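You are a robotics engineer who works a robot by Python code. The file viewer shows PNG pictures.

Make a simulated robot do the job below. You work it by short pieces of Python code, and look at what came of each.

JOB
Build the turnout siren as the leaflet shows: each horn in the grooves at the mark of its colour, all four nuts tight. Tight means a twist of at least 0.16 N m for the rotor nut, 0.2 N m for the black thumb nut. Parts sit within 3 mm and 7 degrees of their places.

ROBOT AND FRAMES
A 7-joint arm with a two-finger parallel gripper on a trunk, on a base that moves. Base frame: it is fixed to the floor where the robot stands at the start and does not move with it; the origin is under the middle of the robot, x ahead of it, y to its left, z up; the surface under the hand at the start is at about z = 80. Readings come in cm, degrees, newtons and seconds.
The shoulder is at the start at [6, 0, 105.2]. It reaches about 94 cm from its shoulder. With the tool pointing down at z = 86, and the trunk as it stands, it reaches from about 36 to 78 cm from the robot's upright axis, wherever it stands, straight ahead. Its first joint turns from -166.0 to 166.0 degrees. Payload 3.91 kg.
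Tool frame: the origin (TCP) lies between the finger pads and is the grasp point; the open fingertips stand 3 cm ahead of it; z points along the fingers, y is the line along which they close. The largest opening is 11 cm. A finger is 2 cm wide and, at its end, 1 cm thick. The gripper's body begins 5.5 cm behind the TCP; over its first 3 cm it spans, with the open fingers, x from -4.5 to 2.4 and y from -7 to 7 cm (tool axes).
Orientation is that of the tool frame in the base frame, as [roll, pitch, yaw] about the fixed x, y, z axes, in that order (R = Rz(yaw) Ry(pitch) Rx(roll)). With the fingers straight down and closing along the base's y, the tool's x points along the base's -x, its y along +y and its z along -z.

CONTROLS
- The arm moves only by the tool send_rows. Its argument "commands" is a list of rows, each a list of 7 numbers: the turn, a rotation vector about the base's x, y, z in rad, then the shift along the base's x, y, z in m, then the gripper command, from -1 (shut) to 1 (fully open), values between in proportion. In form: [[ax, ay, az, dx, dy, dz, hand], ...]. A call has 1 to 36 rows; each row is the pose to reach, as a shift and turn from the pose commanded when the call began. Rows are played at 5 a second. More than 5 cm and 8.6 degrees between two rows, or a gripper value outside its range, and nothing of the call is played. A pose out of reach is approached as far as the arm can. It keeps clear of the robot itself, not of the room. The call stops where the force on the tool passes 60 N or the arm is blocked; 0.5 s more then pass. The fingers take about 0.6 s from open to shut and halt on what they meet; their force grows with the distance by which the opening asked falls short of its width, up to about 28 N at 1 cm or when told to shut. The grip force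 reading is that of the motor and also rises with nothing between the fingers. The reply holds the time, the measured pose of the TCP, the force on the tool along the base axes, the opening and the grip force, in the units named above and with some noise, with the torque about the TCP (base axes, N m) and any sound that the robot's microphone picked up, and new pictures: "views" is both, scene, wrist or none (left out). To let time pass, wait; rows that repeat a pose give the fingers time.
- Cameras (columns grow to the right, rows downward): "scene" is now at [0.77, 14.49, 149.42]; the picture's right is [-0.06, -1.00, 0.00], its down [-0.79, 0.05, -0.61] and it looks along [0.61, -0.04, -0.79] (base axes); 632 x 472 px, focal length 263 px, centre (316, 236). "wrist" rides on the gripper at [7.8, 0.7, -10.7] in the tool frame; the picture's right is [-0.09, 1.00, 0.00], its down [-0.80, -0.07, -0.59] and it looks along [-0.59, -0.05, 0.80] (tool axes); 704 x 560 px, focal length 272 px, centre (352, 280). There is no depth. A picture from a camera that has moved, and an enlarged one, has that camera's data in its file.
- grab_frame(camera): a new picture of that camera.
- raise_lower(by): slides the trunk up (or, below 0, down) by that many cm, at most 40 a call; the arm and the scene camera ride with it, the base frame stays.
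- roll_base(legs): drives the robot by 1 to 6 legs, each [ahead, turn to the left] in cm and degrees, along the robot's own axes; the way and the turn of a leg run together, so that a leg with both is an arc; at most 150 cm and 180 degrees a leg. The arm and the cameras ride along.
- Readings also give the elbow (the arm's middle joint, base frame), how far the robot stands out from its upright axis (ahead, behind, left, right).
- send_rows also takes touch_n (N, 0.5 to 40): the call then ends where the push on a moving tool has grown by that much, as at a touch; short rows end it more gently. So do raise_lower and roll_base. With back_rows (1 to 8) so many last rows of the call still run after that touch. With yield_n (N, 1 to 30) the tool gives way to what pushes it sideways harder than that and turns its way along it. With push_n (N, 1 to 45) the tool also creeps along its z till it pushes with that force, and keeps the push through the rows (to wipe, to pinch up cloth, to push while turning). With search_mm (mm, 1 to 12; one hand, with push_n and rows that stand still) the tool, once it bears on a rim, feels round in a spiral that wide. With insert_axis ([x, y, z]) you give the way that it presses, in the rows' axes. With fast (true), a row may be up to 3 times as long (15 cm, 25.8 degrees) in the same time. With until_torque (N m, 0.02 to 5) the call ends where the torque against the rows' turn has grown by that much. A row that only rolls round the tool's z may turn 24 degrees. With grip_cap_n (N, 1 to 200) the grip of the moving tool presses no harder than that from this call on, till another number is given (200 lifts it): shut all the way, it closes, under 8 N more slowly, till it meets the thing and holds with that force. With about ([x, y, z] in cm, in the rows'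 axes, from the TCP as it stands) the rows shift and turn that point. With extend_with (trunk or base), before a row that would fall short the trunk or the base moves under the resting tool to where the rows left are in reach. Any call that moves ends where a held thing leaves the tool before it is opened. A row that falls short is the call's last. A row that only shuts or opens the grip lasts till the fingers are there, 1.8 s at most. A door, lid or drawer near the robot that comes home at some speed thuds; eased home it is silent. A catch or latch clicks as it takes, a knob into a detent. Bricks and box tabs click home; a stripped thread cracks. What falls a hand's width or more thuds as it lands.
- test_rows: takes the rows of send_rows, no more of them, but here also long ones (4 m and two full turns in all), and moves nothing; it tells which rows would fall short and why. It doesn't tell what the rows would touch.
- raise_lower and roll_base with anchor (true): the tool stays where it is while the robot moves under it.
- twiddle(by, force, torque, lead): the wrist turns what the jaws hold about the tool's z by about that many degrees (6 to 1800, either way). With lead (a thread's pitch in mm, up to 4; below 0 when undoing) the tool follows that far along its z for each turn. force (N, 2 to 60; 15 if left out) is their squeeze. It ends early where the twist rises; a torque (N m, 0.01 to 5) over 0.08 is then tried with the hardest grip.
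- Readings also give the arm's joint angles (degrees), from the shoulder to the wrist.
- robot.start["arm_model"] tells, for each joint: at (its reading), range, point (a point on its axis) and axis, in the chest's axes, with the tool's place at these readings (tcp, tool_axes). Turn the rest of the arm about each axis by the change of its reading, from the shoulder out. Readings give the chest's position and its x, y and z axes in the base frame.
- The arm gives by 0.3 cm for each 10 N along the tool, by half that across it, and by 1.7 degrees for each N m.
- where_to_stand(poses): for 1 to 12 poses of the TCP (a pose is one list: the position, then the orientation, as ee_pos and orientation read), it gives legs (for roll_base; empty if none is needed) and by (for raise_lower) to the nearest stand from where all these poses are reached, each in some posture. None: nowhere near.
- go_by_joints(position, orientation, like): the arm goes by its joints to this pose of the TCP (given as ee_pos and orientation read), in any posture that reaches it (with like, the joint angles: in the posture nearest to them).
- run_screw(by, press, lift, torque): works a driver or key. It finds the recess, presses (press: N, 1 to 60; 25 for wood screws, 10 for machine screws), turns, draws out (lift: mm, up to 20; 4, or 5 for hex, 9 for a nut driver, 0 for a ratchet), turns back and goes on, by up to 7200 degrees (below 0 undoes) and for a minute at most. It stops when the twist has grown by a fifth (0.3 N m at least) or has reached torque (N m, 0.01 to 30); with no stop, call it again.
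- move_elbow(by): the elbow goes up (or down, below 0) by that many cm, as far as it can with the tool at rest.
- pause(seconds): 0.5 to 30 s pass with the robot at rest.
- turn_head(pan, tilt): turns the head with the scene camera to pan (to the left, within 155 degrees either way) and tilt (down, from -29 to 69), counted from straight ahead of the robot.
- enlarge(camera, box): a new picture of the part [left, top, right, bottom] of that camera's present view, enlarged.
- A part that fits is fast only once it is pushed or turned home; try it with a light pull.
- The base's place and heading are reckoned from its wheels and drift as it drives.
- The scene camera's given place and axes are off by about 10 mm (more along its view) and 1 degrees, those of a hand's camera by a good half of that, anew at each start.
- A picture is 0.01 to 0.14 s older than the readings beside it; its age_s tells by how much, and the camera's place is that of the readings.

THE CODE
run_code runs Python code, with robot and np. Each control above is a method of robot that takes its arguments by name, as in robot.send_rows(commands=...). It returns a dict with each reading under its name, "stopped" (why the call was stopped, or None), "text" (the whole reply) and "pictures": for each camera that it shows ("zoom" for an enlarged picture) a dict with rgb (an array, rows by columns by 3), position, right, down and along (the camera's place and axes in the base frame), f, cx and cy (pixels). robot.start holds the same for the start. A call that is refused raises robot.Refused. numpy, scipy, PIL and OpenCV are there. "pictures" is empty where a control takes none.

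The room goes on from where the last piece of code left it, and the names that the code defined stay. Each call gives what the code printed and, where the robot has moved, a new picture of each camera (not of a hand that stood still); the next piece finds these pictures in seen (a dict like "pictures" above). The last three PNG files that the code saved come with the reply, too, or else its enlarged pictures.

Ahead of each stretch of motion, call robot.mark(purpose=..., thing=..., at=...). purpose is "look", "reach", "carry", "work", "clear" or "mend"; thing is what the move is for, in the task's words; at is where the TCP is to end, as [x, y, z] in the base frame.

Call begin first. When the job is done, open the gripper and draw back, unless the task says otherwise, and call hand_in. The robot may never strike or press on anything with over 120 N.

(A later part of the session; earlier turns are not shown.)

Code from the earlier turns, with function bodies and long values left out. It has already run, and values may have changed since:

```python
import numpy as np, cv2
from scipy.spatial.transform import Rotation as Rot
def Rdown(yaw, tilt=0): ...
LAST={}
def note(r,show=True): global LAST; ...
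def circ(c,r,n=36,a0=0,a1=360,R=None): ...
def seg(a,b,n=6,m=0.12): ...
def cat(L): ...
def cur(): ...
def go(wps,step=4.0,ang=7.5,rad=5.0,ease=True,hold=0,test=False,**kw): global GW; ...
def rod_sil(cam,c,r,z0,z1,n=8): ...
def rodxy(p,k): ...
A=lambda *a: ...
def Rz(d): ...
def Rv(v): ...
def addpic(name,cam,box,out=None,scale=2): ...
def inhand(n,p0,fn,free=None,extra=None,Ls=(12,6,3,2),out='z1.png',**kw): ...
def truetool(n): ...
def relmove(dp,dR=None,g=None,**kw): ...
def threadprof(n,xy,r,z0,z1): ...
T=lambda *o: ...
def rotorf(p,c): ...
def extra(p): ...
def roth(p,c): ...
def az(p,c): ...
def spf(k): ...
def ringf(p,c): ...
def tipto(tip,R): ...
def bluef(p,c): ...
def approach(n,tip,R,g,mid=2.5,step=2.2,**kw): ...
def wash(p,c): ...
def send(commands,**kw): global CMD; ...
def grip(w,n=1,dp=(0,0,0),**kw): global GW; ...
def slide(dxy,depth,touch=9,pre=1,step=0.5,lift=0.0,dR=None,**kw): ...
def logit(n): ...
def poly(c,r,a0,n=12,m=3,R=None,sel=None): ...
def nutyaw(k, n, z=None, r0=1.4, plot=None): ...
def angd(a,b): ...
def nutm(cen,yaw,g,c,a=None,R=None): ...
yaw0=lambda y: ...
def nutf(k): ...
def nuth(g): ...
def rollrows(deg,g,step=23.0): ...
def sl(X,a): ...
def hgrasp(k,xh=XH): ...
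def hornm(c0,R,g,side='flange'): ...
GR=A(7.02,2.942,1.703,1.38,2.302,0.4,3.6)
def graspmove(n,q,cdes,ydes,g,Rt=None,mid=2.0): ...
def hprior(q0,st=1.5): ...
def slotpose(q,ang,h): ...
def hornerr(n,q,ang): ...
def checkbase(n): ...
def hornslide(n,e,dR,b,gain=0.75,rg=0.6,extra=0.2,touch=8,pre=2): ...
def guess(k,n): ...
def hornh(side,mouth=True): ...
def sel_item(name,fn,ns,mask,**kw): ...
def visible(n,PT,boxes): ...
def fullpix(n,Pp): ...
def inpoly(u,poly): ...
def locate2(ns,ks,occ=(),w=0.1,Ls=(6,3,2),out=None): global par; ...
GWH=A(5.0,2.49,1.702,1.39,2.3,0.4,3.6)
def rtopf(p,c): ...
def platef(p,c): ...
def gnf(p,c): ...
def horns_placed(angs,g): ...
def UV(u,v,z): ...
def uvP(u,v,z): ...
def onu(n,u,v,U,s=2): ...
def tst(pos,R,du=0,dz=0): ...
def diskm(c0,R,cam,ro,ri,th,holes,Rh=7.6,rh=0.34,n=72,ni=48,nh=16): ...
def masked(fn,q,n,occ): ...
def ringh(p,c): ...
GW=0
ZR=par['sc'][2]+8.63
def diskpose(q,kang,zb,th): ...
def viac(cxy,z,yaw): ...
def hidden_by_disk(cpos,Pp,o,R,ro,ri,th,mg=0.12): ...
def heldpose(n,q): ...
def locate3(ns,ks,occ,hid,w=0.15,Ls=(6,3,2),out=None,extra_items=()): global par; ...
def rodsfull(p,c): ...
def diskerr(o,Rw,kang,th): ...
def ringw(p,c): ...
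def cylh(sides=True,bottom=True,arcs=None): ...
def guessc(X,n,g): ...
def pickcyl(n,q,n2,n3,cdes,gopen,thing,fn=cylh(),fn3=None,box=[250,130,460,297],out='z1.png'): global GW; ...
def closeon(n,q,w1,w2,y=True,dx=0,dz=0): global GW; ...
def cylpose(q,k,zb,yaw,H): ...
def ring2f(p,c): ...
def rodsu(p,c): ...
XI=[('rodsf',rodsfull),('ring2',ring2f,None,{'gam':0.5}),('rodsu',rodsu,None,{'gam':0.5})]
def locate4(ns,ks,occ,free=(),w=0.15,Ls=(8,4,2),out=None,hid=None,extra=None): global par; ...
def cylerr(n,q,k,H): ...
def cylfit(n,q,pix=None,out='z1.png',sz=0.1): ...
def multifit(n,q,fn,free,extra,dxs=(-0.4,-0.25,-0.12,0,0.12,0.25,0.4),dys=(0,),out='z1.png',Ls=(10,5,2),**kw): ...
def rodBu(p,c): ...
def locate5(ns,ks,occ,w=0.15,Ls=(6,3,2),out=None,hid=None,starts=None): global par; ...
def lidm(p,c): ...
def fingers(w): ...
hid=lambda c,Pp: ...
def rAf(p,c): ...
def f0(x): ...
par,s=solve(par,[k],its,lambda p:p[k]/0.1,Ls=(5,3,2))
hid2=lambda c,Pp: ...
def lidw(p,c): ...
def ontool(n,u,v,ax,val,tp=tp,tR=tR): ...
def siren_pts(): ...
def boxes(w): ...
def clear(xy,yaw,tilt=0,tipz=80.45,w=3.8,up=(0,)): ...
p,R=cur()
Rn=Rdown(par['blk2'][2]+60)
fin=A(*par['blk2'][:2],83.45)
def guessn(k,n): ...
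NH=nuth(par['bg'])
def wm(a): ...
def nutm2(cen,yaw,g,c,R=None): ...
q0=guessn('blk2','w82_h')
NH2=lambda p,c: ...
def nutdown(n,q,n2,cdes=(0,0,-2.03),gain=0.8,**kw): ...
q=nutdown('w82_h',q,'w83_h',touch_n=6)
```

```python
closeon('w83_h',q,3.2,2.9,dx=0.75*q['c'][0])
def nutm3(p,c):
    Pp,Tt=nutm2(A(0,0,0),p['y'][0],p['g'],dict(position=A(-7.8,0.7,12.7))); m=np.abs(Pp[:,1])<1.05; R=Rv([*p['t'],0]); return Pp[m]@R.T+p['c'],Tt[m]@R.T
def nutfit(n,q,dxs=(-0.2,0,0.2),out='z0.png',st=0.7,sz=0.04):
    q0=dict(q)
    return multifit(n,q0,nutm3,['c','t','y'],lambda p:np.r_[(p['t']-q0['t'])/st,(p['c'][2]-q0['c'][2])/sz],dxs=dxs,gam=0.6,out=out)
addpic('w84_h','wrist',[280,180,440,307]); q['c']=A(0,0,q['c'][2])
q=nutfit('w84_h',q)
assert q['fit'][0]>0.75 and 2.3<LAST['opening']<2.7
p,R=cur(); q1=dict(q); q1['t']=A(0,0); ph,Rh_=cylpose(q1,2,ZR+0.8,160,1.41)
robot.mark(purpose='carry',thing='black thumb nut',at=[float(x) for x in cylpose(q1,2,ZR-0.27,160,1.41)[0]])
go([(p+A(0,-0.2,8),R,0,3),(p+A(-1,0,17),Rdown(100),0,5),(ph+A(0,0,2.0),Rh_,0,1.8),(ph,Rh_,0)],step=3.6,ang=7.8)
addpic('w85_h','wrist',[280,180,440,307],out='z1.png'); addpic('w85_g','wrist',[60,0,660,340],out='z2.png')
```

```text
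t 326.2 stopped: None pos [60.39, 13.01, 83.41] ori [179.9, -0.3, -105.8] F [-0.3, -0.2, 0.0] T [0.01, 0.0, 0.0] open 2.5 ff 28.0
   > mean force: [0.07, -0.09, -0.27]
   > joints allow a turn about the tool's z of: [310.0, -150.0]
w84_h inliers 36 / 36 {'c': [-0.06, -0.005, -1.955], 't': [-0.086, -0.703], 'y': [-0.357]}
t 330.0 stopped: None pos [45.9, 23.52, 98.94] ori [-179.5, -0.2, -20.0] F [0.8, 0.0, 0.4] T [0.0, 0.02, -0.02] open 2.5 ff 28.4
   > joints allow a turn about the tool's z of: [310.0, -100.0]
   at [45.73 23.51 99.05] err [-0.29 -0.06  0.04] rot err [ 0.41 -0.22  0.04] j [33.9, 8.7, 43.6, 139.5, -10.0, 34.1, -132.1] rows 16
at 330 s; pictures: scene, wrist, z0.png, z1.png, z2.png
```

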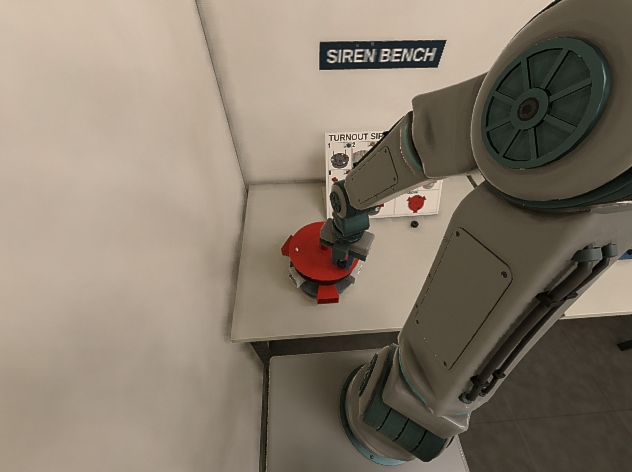

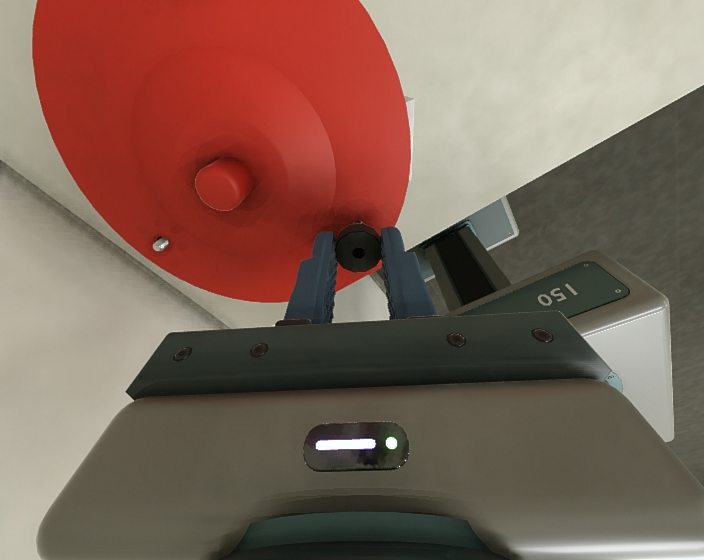

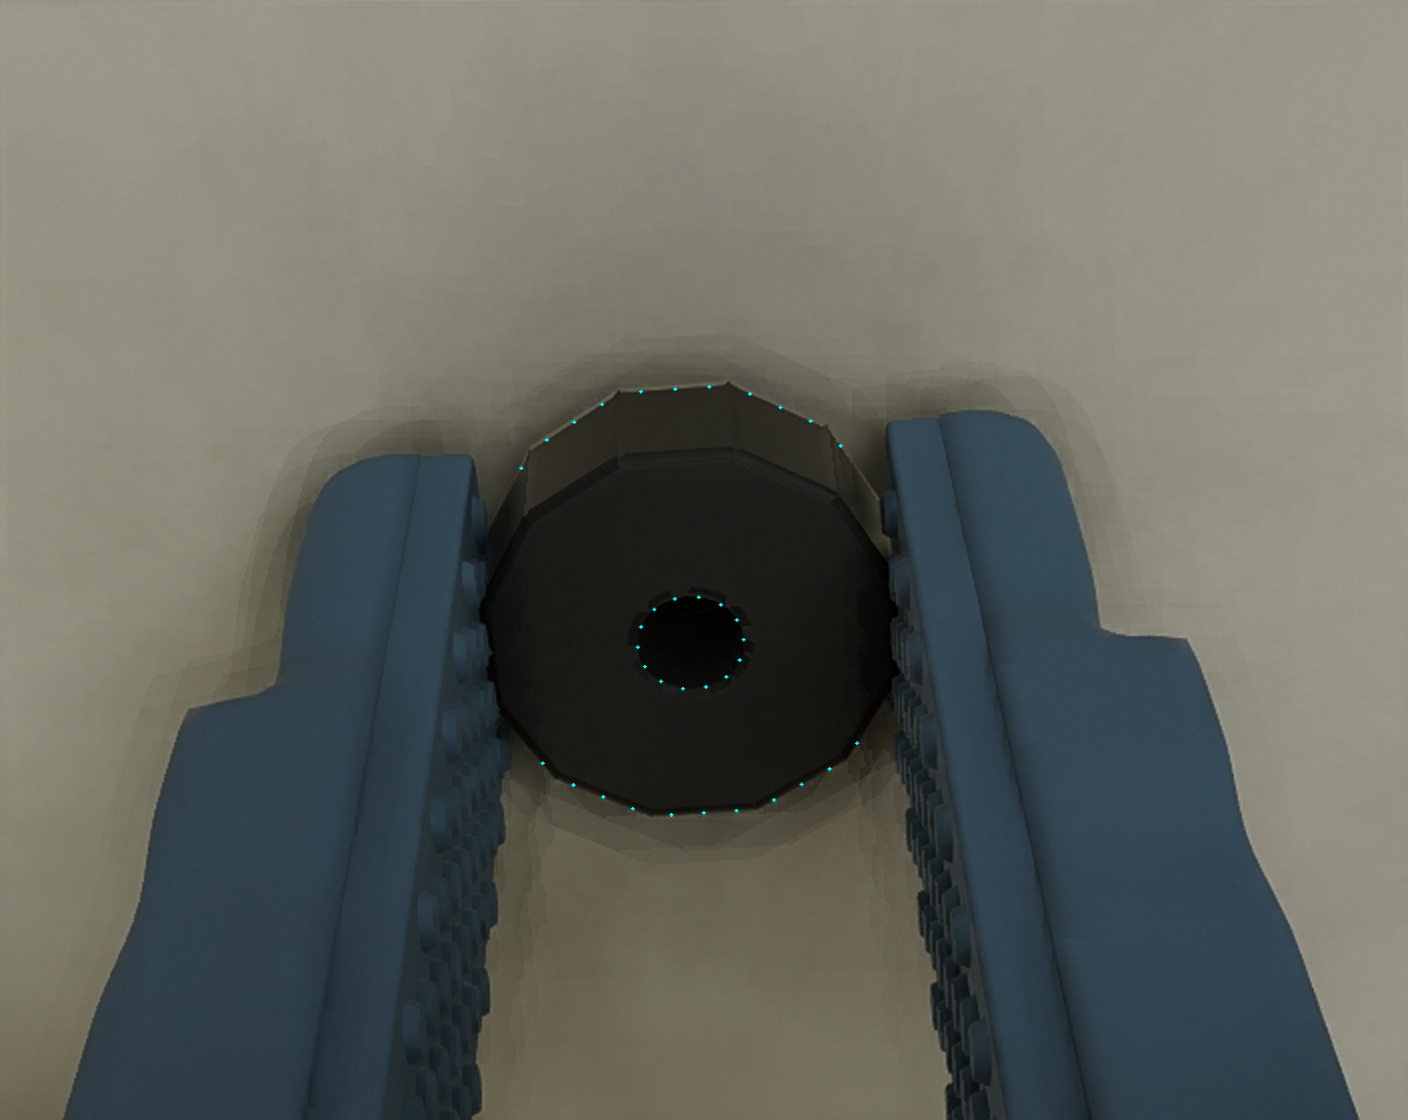

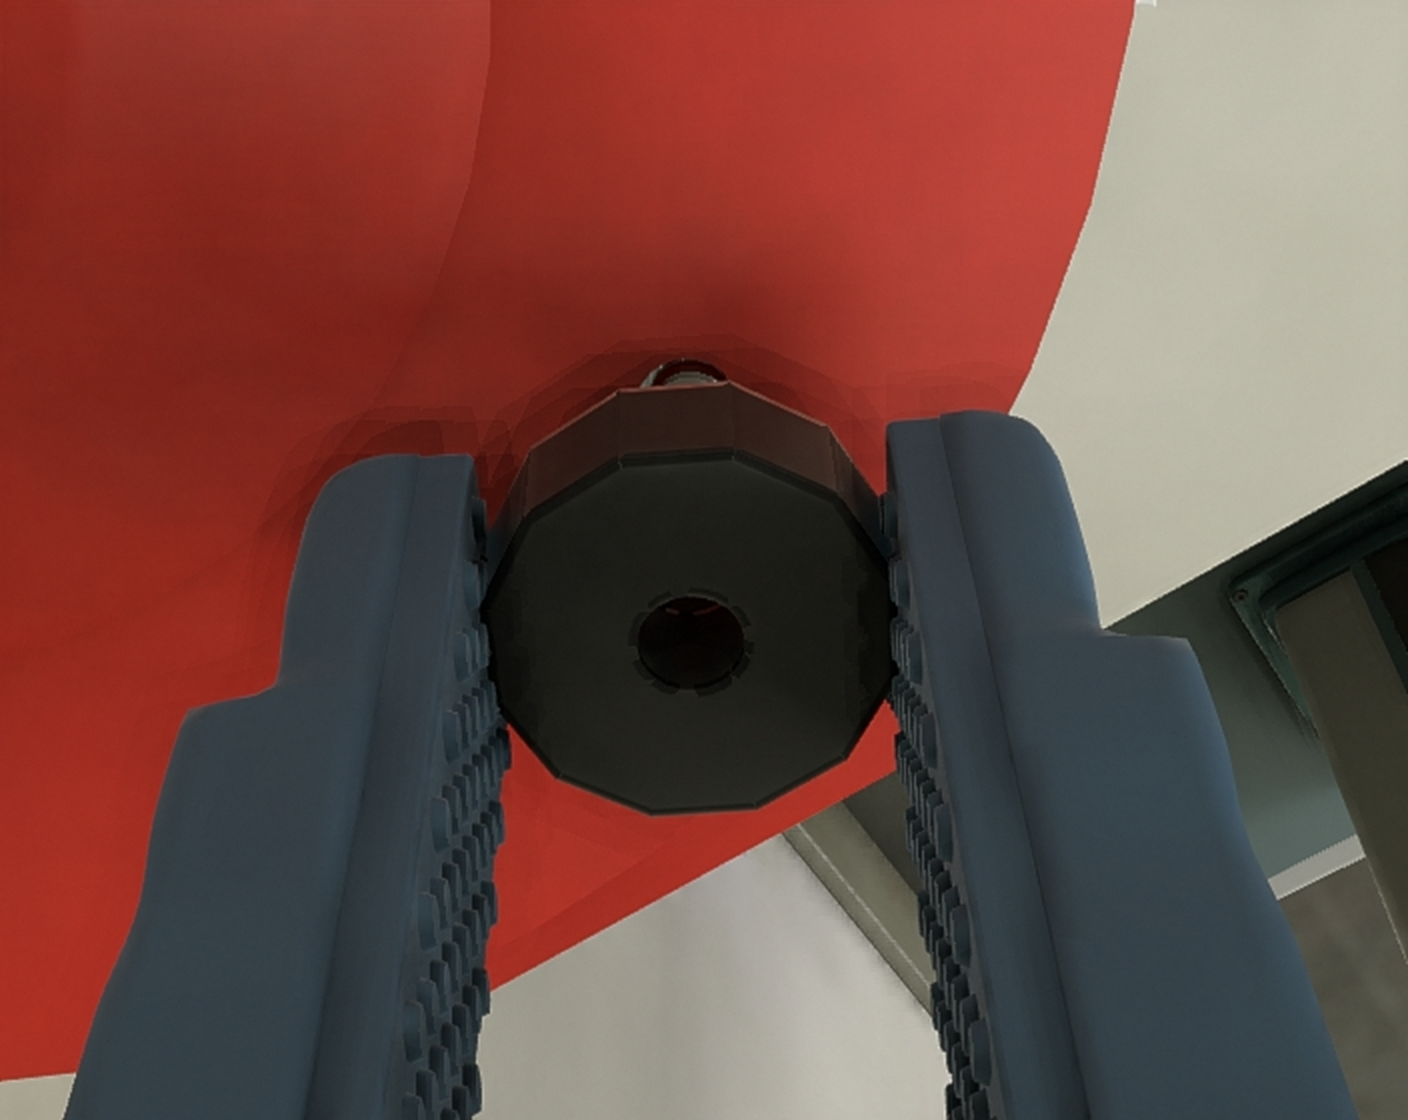

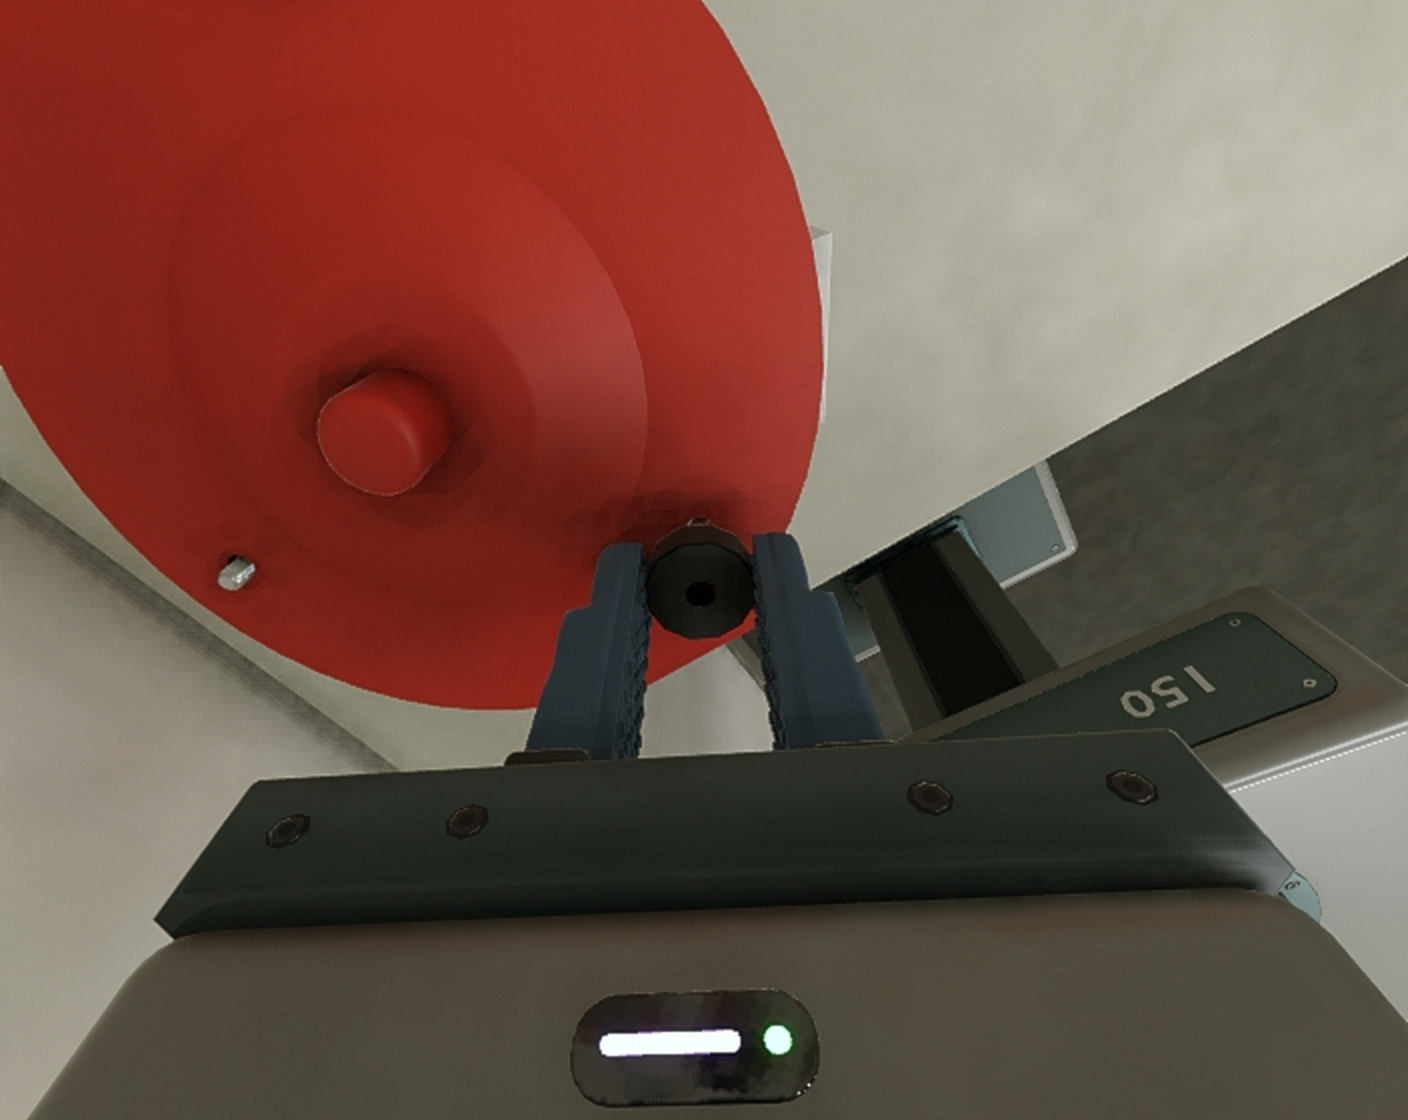

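```python
par['lid2']=A(51.93,28.45,94.02)
def lid2f(p,c): return diskm(p['lid2'],np.eye(3),c,9.78,0,0.4,(),n=96)
XI.append(('lid2',lid2f))
def rodsil2(p,c): return cat([rod_sil(c,rodxy(p,k),0.295,94.15,94.7,4) for k in range(3)])
XI.append(('rods2',rodsil2))
OCN=[(282,330),(298,260),(314,228),(335,228),(345,216),(372,216),(381,224),(404,224),(420,255),(440,330)]
addpic('w85_l','wrist',[20,0,440,334]); addpic('w85_c','wrist',[110,200,220,287])
locate5(['s82_a'],('lid2','rtop','rods2'),[],w=0.1)
locate4(['s82_a'],('lid2','rtop','rods2'),[],free=('lid2',),w=0.1,Ls=(2,))
locate5(['w85_l','w85_h','w85_c'],('lid2','rtop','rods2'),[OCN],w=0.12,out='z1.png')
locate4(['w85_l','w85_h','w85_c'],('lid2','rtop','rods2'),[OCN],free=('lid2',),w=0.12,Ls=(2,))
q=nutfit('w85_h',q,dxs=(0,),st=0.3,sz=0.02)
q1=dict(q); q1['t']=A(-0.1,-0.3)
e,dR,b=cylerr('w85_h',q1,2,1.41)
```

```text
rtop/s82_a 26/30/30 0.15; lid2/s82_a 90/94/96 0.10; rods2/s82_a 24/24/24 0.12
n_s82 [-0.03 -0.06  0.07 -0.03  0.    0.02] [0.06 0.06 0.03 0.05 0.05 0.05]
rtop/s82_a 26/30/30 0.20; lid2/s82_a 90/94/96 0.10; rods2/s82_a 24/24/24 0.12
n_s82 [-0.03 -0.06  0.06 -0.03 -0.    0.02] [0.06 0.06 0.04 0.05 0.05 0.05] {'lid2': [51.929, 28.451, 94.031]}
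rtop/w85_l 10/10/10 0.05; rtop/w85_c 9/9/10 0.24; lid2/w85_l 55/55/56 0.10; lid2/w85_h 4/4/5 0.28; lid2/w85_c 10/10/10 0.32; rods2/w85_l 8/8/8 0.12; rods2/w85_c 8/8/8 0.19
n_w85 [-0.18 -0.1   0.01 -0.09  0.01  0.25] [0.02 0.02 0.02 0.05 0.07 0.04]
rtop/w85_l 10/10/10 0.12; rtop/w85_c 9/9/10 0.10; lid2/w85_l 55/55/55 0.11; lid2/w85_h 5/5/5 0.11; lid2/w85_c 10/10/10 0.30; rods2/w85_l 8/8/8 0.12; rods2/w85_c 8/8/8 0.19
n_w85 [-0.17 -0.13  0.01 -0.09  0.    0.11] [0.03 0.03 0.03 0.06 0.08 0.09] {'lid2': [51.948, 28.457, 94.038]}
w85_h inliers 36 / 36 {'c': [-0.054, -0.005, -1.961], 't': [-0.031, -0.477], 'y': [-0.298]}
bore foot from rod tip [-0.15  0.09  0.77] lean [ 0.14 -0.58]
at 330 s; pictures: z1.png, z0.png
```

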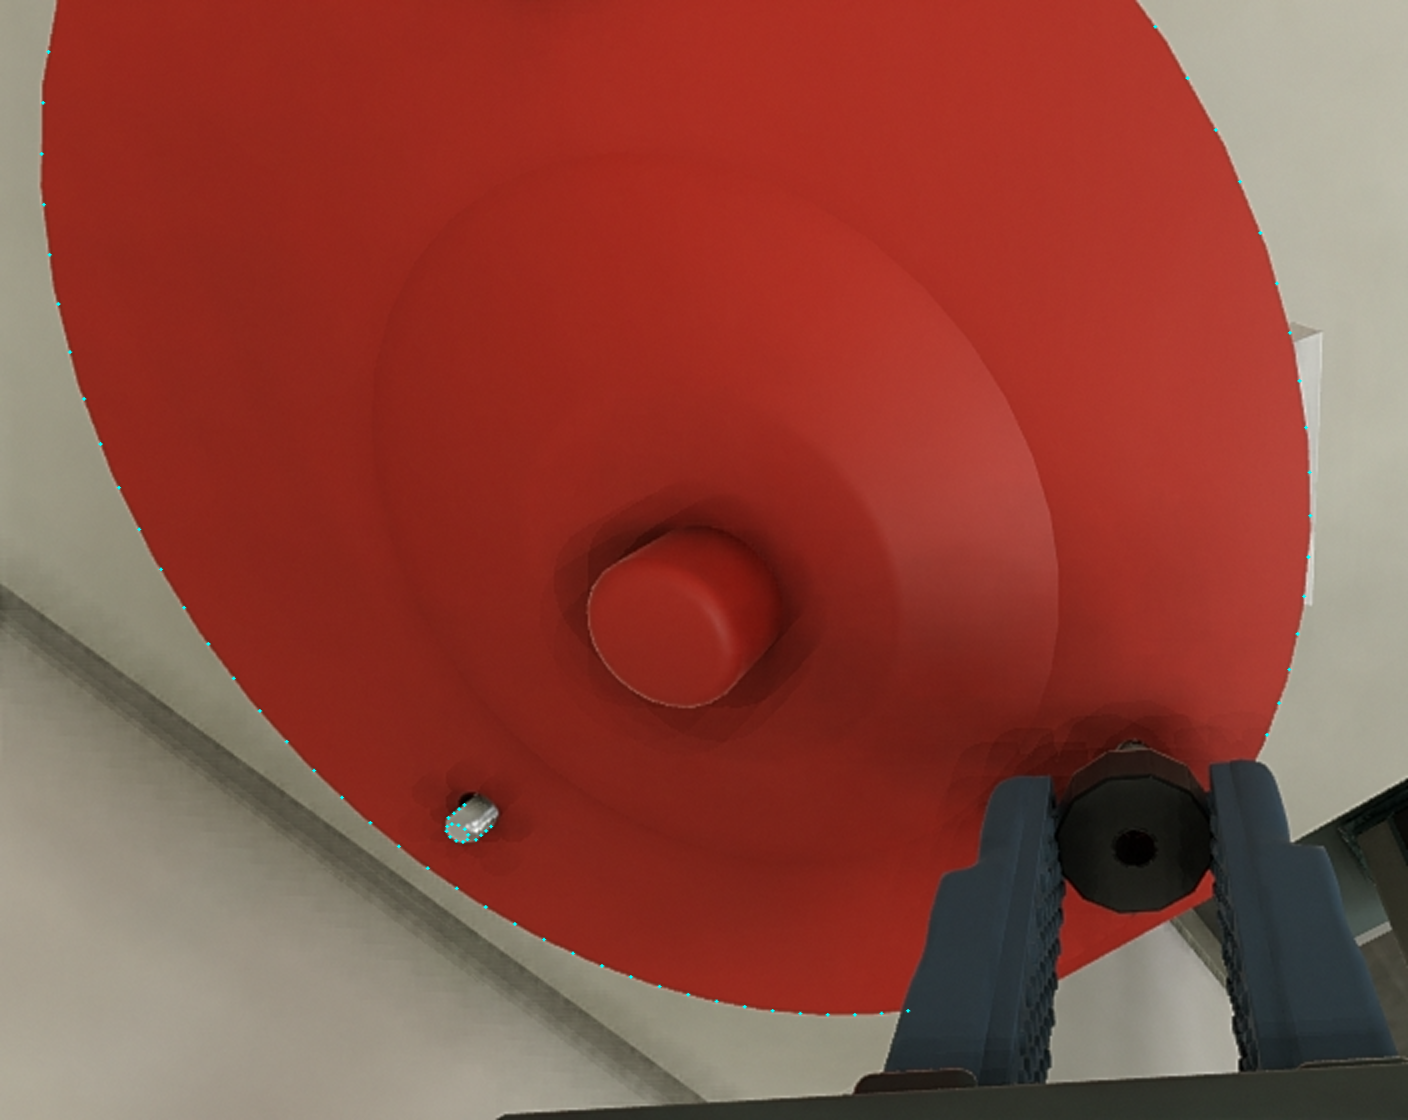

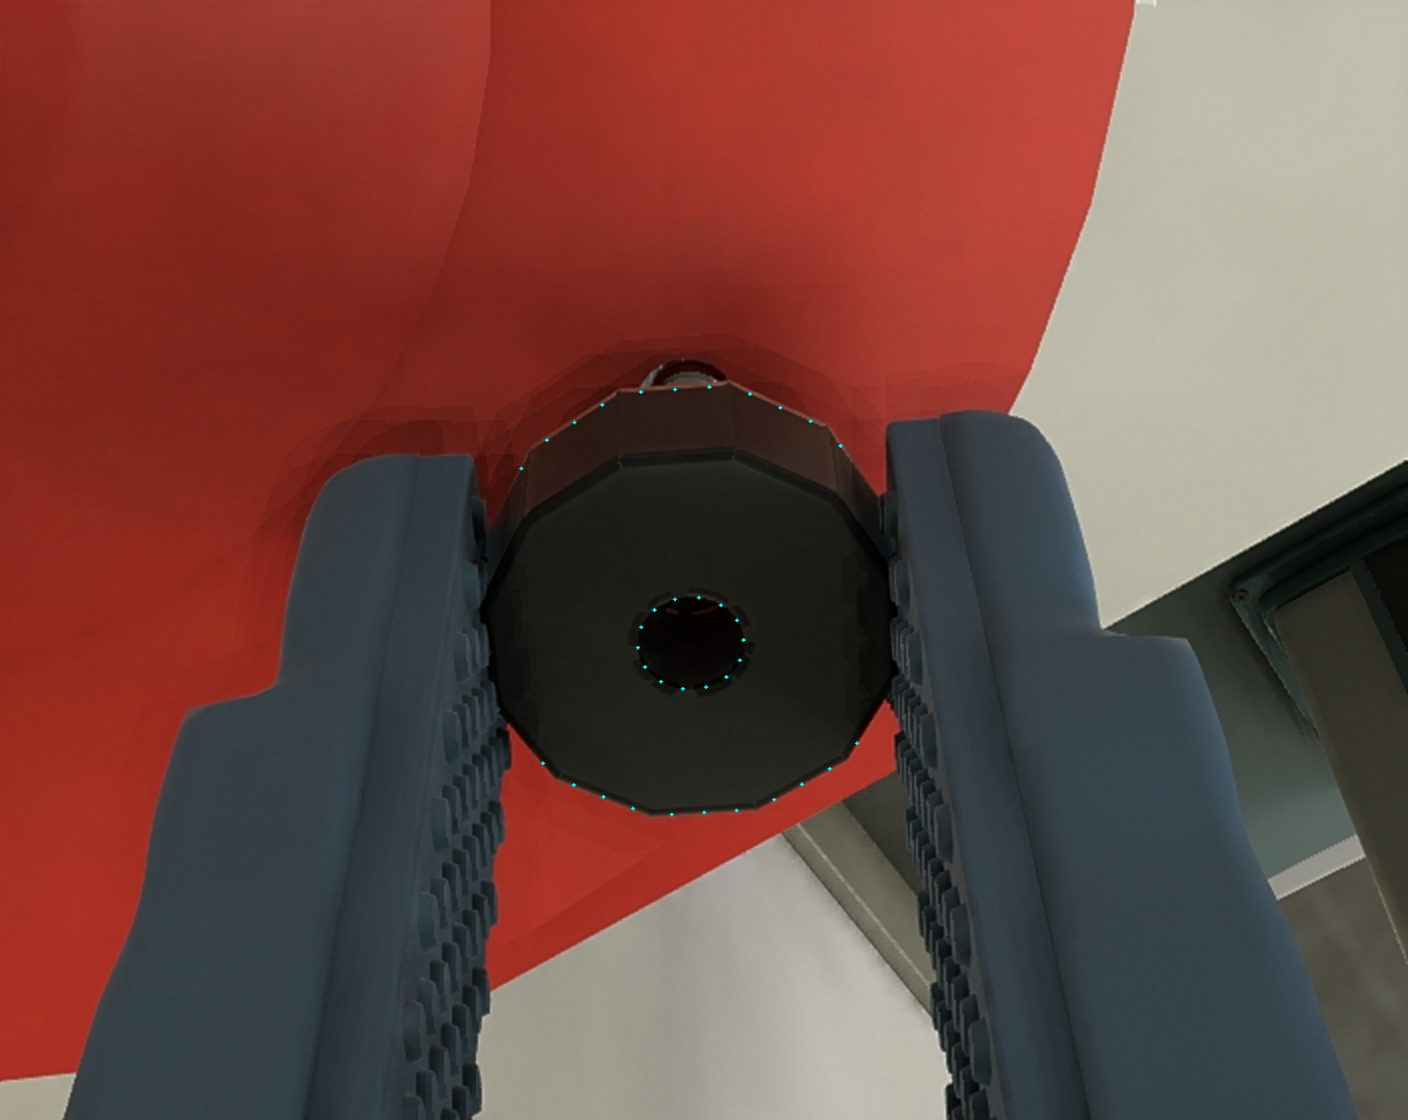

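```python
def nutslide(n,e,dR,b,gain=0.75,rg=0.7,touch=4,sink=0.45):
    tp,tR=truetool(n); rv=Rot.from_matrix(dR).as_rotvec()*rg; D=Rot.from_rotvec(rv).as_matrix()
    d=b+D@(tp-b)-tp-gain*A(e[0],e[1],0); print('shift',d,'turn',np.degrees(rv))
    return slide(d[:2],e[2]-d[2]+sink,touch=touch,lift=-0.1,pre=1,dR=D,step=0.25)
r=nutslide('w85_h',e,dR,b)
addpic('w86_h','wrist',[280,180,440,307]); addpic('w86_l','wrist',[20,0,440,334]); addpic('w86_c','wrist',[100,205,210,292])
locate5(['w86_l','w86_h','w86_c'],('lid2','rtop','rods2'),[OCN],w=0.12)
q=nutfit('w86_h',q,dxs=(0,),st=0.5,sz=0.02)
e,dR,b=cylerr('w86_h',q,2,1.41)
```

```text
shift [ 0.11 -0.04 -0.  ] turn [-0.4 -0.1  0. ]
t 331.7 stopped: stopped in row 6: the force on the tool changed by as much as was asked; the commanded pose now lies on the row's line, as far along as the tool got pos [46.11, 23.28, 98.18] ori [-179.9, -0.3, -20.1] F [0.4, 0.4, 1.0] T [0.01, 0.0, -0.03] open 2.5 ff 27.8
   > joints allow a turn about the tool's z of: [320.0, -100.0]
   > stopped in row 6: the force on the tool changed by as much as was asked; the commanded pose now lies on the row's line, as far along as the tool got
   at [45.99 23.38 98.22] moved [ 0.26 -0.13 -0.83]
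rtop/w86_l 10/10/10 0.13; rtop/w86_c 9/9/10 0.08; lid2/w86_l 48/48/48 0.13; lid2/w86_h 4/4/4 0.35; lid2/w86_c 9/9/9 0.30; rods2/w86_l 7/7/8 0.14; rods2/w86_c 8/8/8 0.19
n_w86 [-0.07 -0.06  0.   -0.04  0.01  0.09] [0.02 0.02 0.02 0.05 0.08 0.04]
w86_h inliers 31 / 36 {'c': [-0.066, -0.003, -1.945], 't': [-0.101, -0.839], 'y': [-0.919]}
bore foot from rod tip [ 0.03 -0.14 -0.01] lean [ 0.6  -0.22]
at 332 s; pictures: scene, wrist, z0.png
```

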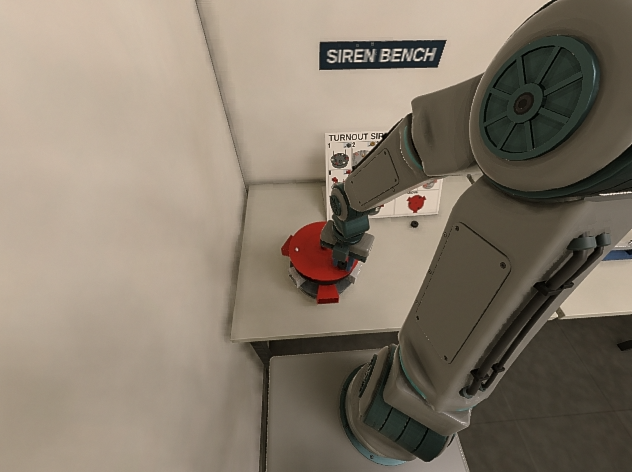

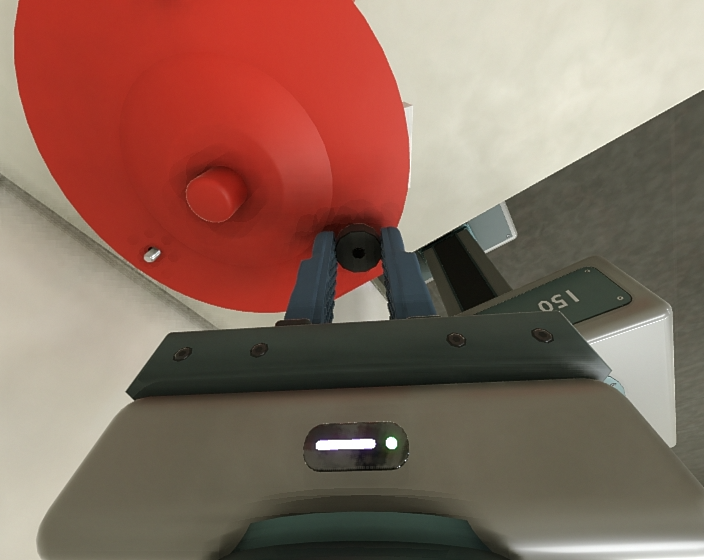

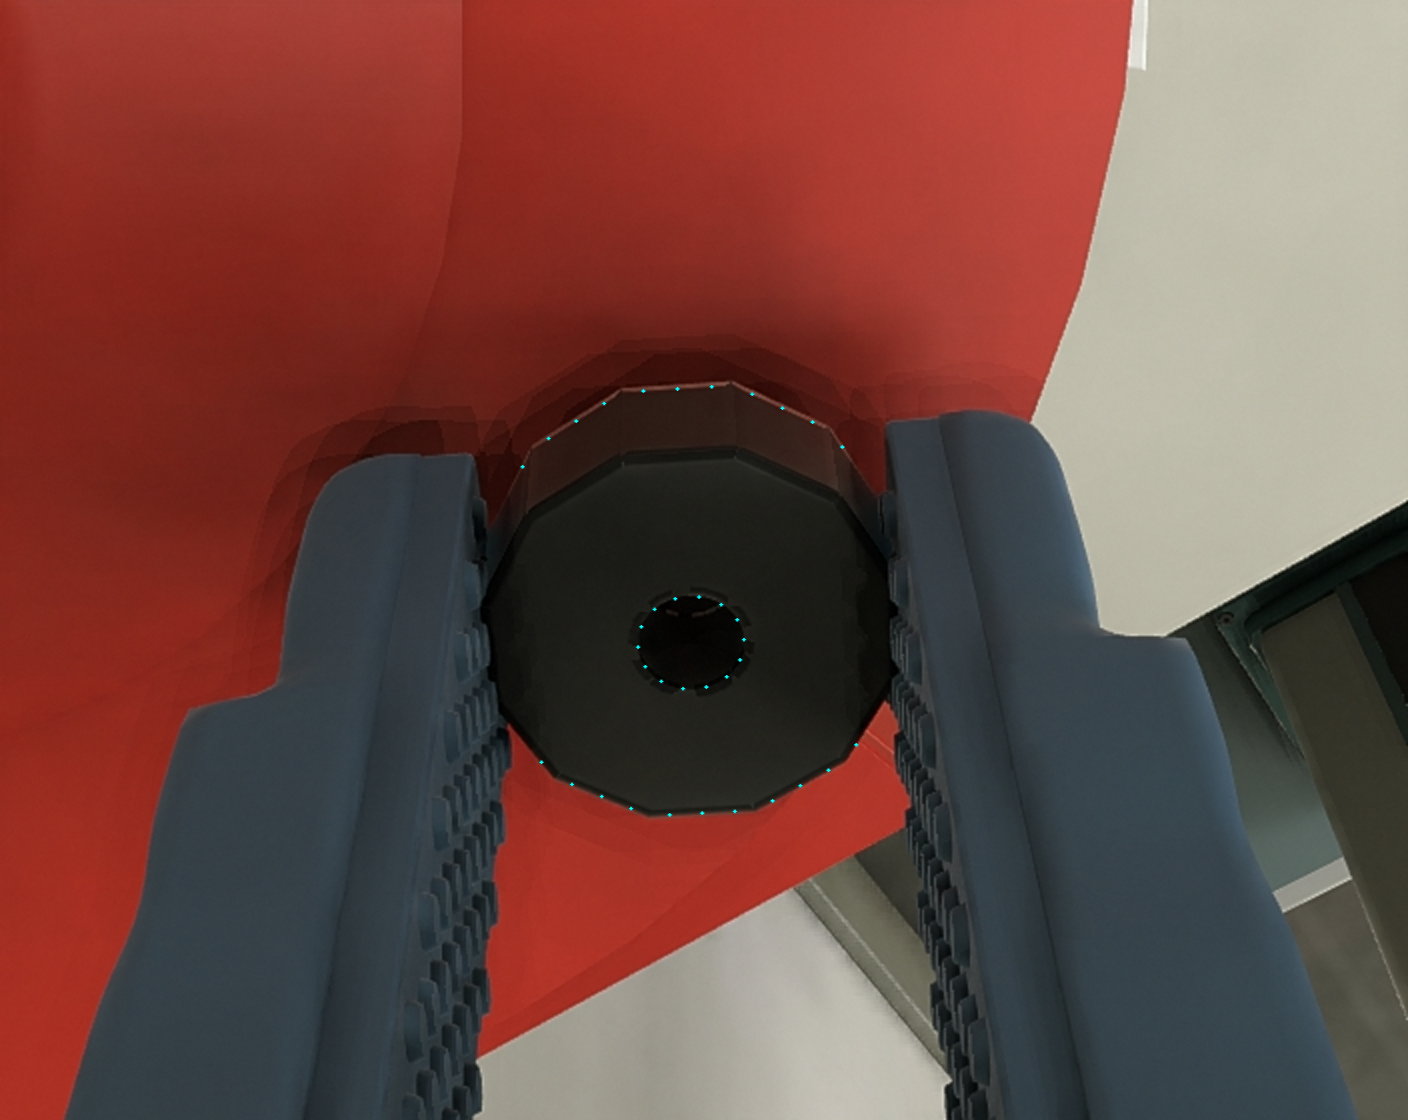

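```python
r=slide(-0.9*e[:2],0.5,touch=4,pre=2,lift=0.02,step=0.2)
addpic('w87_h','wrist',[280,180,440,307]); addpic('w87_l','wrist',[20,0,440,334]); addpic('w87_c','wrist',[100,205,210,292])
locate5(['w87_l','w87_h','w87_c'],('lid2','rtop','rods2'),[OCN],w=0.12)
q=nutfit('w87_h',q,dxs=(0,),st=0.5,sz=0.02)
e,dR,b=cylerr('w87_h',q,2,1.41)
```

```text
t 333.4 stopped: stopped in row 5: the force on the tool changed by as much as was asked; the commanded pose now lies on the row's line, as far along as the tool got pos [46.0, 23.55, 97.9] ori [-179.8, -0.2, -20.0] F [-2.9, 2.5, -0.5] T [0.06, 0.03, -0.01] open 2.42 ff 27.8
   > joints allow a turn about the tool's z of: [320.0, -100.0]
   > stopped in row 5: the force on the tool changed by as much as was asked; the commanded pose now lies on the row's line, as far along as the tool got
   at [46.02 23.59 97.73] moved [ 0.03  0.21 -0.48]
rtop/w87_l 10/10/10 0.20; rtop/w87_c 9/9/10 0.04; lid2/w87_l 46/46/46 0.14; lid2/w87_h 4/4/4 0.36; lid2/w87_c 7/7/7 0.16; rods2/w87_l 8/8/8 0.19; rods2/w87_c 8/8/8 0.25
n_w87 [ 0.01  0.03 -0.08 -0.05  0.03  0.09] [0.02 0.02 0.02 0.06 0.08 0.04]
w87_h inliers 28 / 36 {'c': [-0.093, -0.005, -1.913], 't': [-0.144, -0.819], 'y': [-7.185]}
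bore foot from rod tip [ 0.02 -0.01 -0.34] lean [ 0.73 -0.41]
at 333 s; pictures: scene, wrist, z0.png
```

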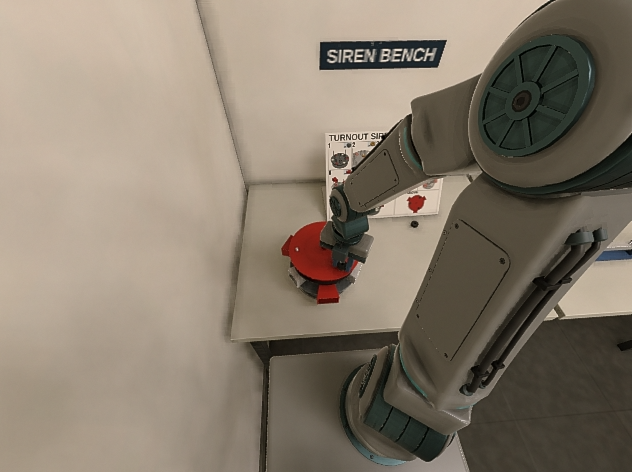

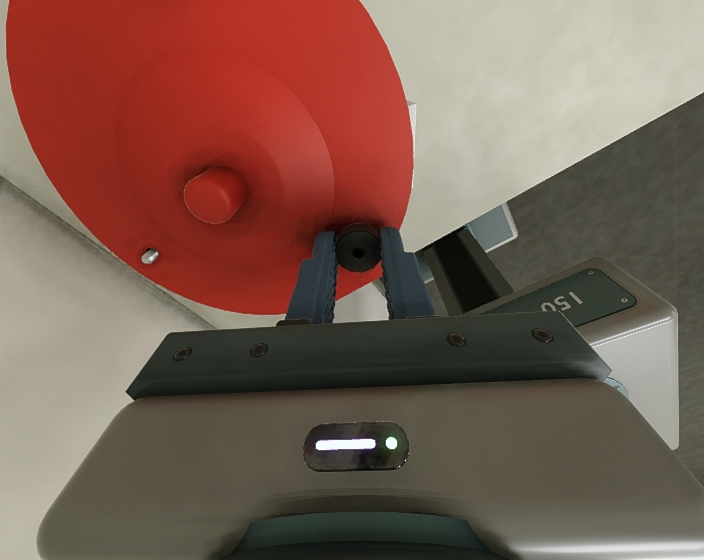

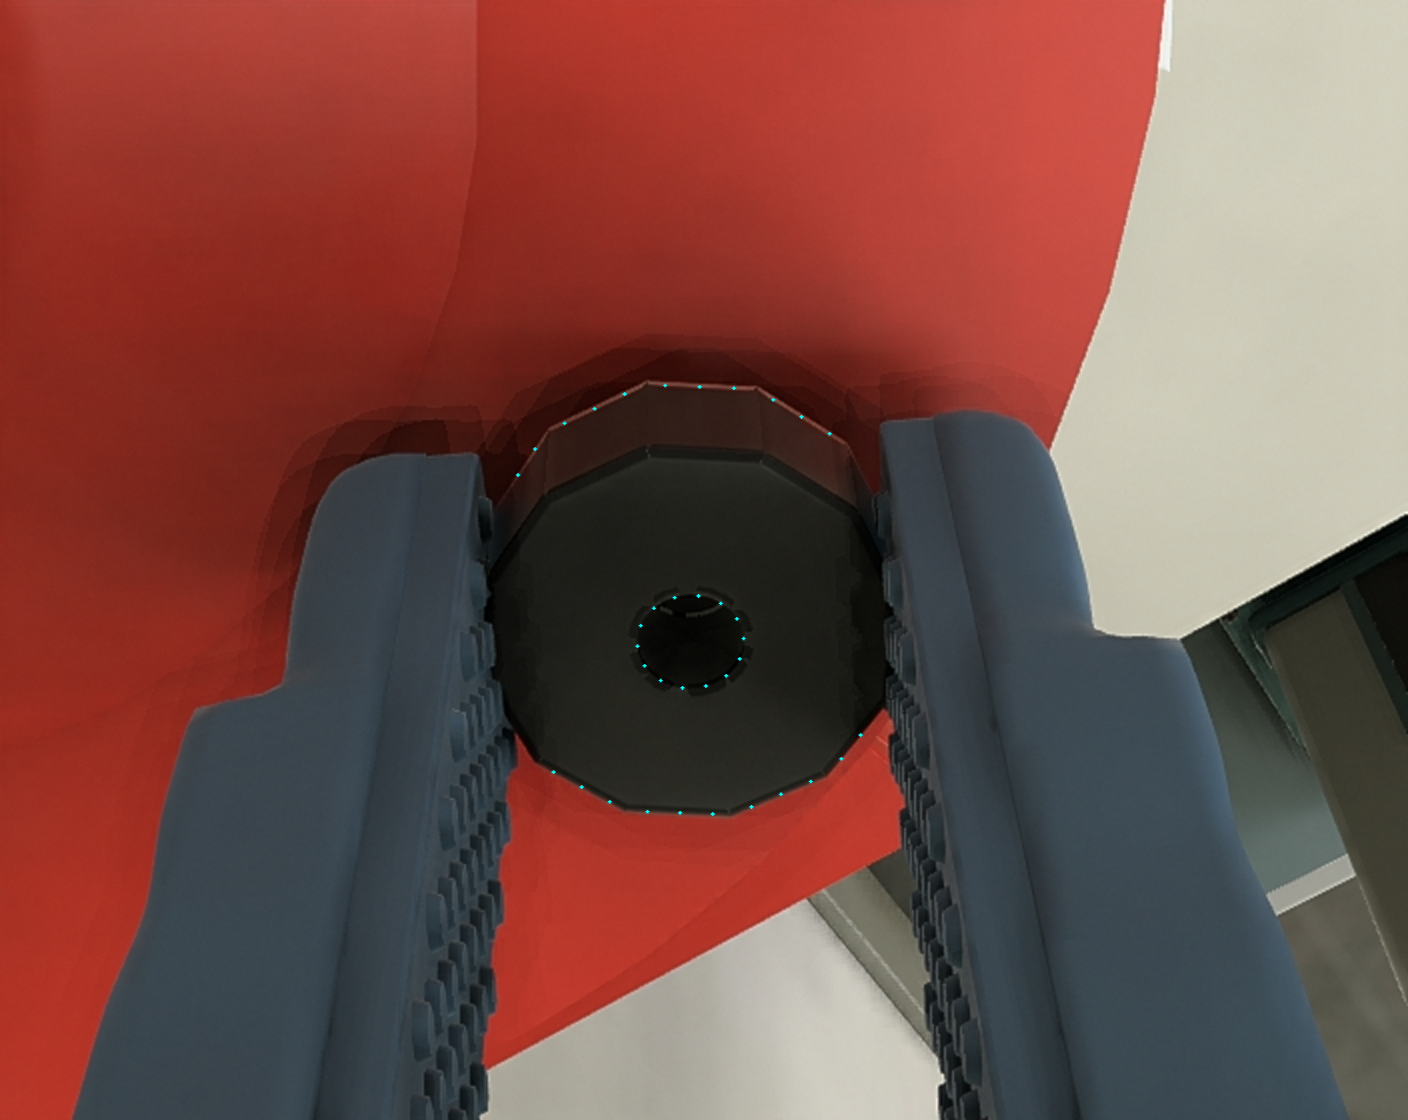

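```python
def startturn(n,b,deg=120,fix=(0,0),push=3,step=8.0,dR=None):
    tp,tR=truetool(n); a=(b-tp); N=int(np.ceil(deg/step))+1; w=np.ones(N); w[0]=0.5; w[-1]=0.5; th=np.cumsum(w)/w.sum()*deg; rows=[]
    for i,t in enumerate(th):
        Rr=Rz(-t); f=min(1,(i+1)/3); d=a-Rr@a+f*A(fix[0],fix[1],0)
        rows.append([0,0,float(-np.radians(t)),float(d[0])/100,float(d[1])/100,0,-1])
    p0=cur()[0]; r=send(rows,push_n=push,until_torque=0.15); note(r); print('moved',cur()[0]-p0,r['joint angles']); return r
robot.mark(purpose='work',thing='black thumb nut',at=[46.05,23.55,97.4])
r=startturn('w87_h',b,120,fix=(-0.04,0.035))
addpic('w88_h','wrist',[280,180,440,307]); addpic('w88_g','wrist',[150,0,704,340],out='z1.png')
```

```text
t 337.0 stopped: None pos [45.99, 23.49, 97.75] ori [179.8, -0.5, -139.8] F [-5.8, 0.9, 0.7] T [0.03, -0.03, 0.01] open 2.42 ff 27.9
   > joints allow a turn about the tool's z of: [200.0, -220.0]
moved [ 0.17 -0.07  0.02] [11.2, 9.5, 19.6, 139.3, -5.7, 32.3, -16.9]
at 337 s; pictures: scene, wrist, z1.png
```

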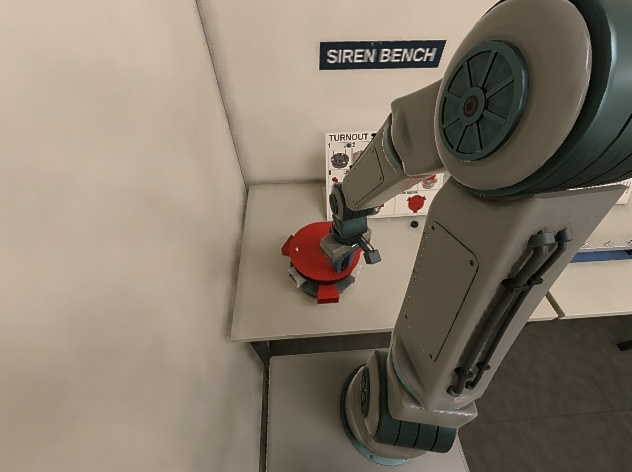

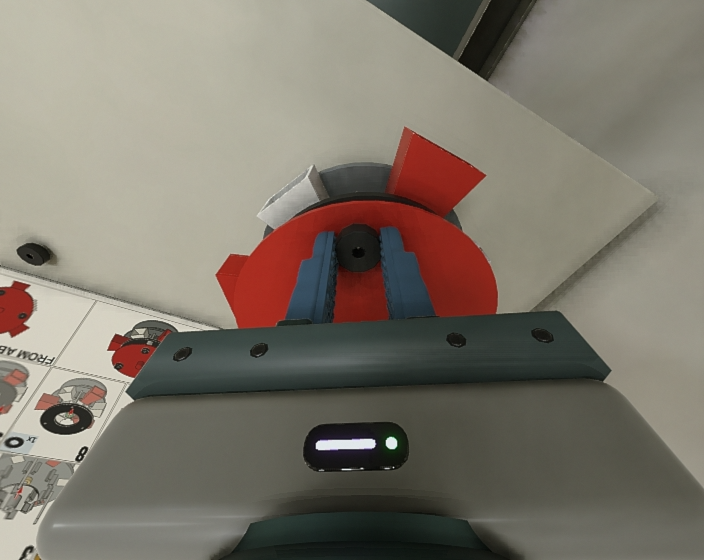

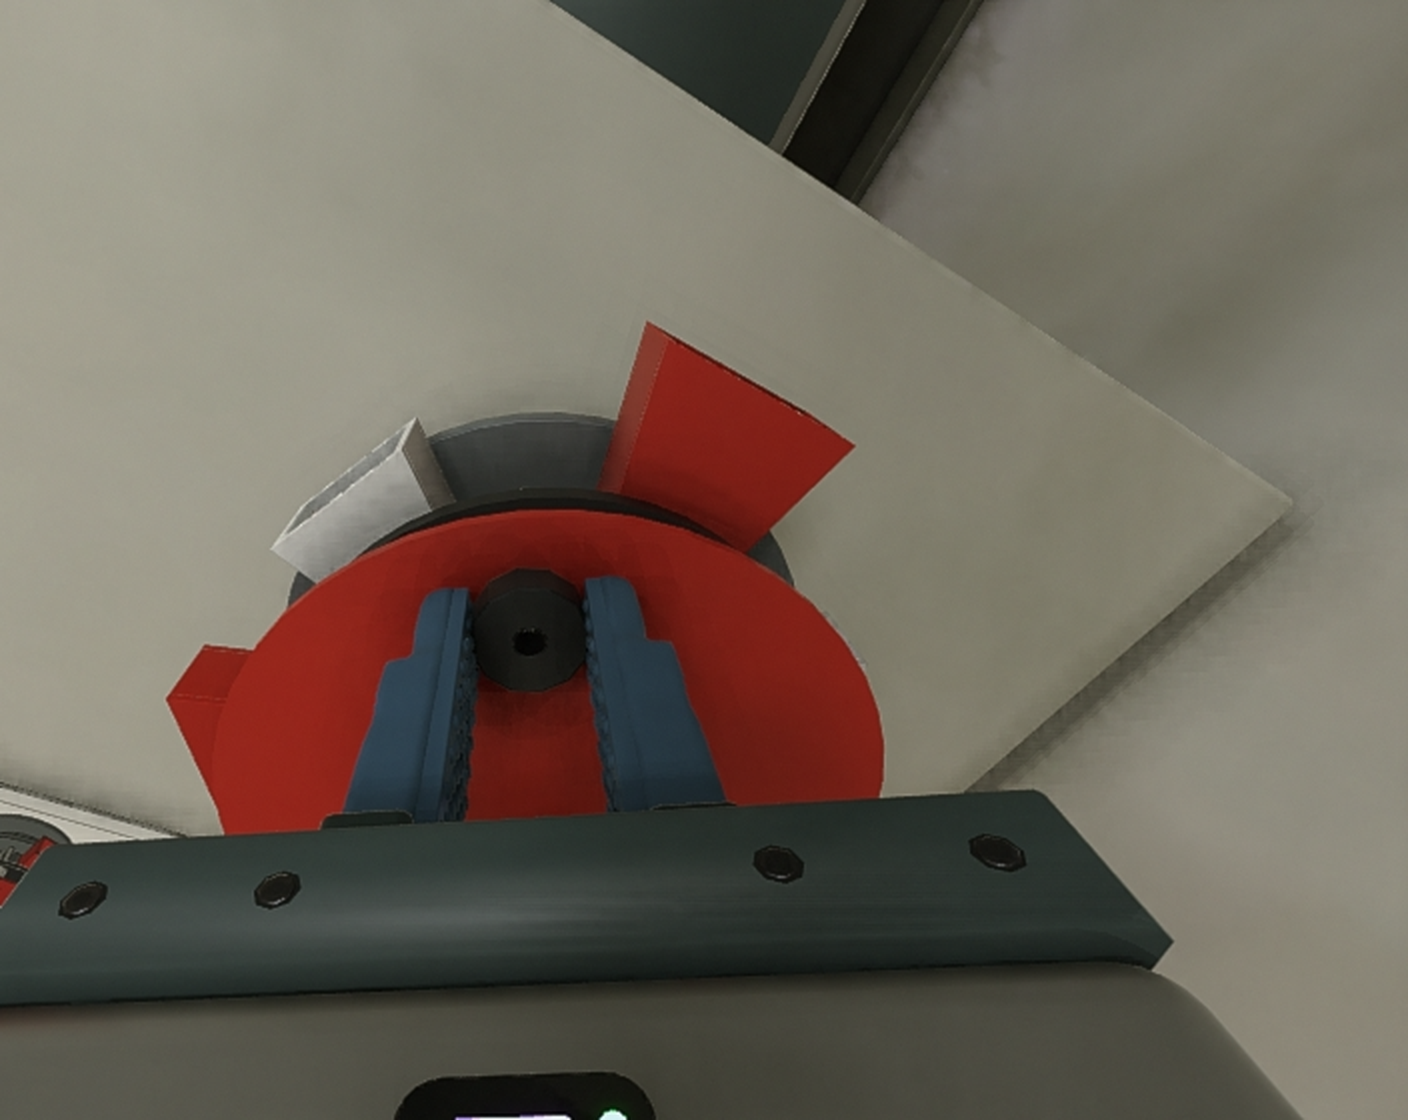

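```python
addpic('w88_l','wrist',[0,130,352,410]); addpic('w88_g','wrist',[200,110,520,364])
def rm(a):
    def f(p,c):
        Rs=Rz(p['syaw'][0]+a); L,m,th,tl,fl,ft,H=GR
        Pp,Tt=cat([seg((L,-m,0),(L,m,0),10,0.06),seg((L,m,0),(L-1.5,m-0.33,0),5),seg((L,-m,0),(L-1.5,-m+0.33,0),5)])
        return (Pp+A(5.6,0,3.6))@Rs.T+p['sc'],Tt@Rs.T
    return f
locate5(['w88_g','w88_l','w88_h'],('lid2','wm240','blk1'),[OCN],w=0.12,out='z1.png')
q=nutfit('w88_h',q,dxs=(0,),st=0.5,sz=0.02)
e,dR,b=cylerr('w88_h',q,2,1.41); tp,tR=truetool('w88_h'); print('tool axis at nut level from rod',(tp+tR@A(0,0,-2.5))[:2]-rodxy(par,2),'tool lean',np.degrees(tR[:2,2]))
```

```text
blk1/w88_l 30/30/30 0.17; wm240/w88_g 31/35/36 0.10; wm240/w88_l 33/36/36 0.06; wm240/w88_h 6/6/6 0.11; lid2/w88_g 42/43/44 0.25; lid2/w88_l 19/20/21 0.22; lid2/w88_h 16/16/16 0.51
n_w88 [ 0.07  0.17  0.04  0.52  0.   -0.17] [0.01 0.01 0.01 0.03 0.01 0.02]
w88_h inliers 35 / 36 {'c': [-0.064, -0.003, -1.952], 't': [-0.314, 0.225], 'y': [-7.985]}
bore foot from rod tip [ 0.04 -0.   -0.46] lean [0.73 0.57]
tool axis at nut level from rod [0.09 0.05] tool lean [0.77 0.19]
at 337 s; pictures: z1.png, z0.png
```

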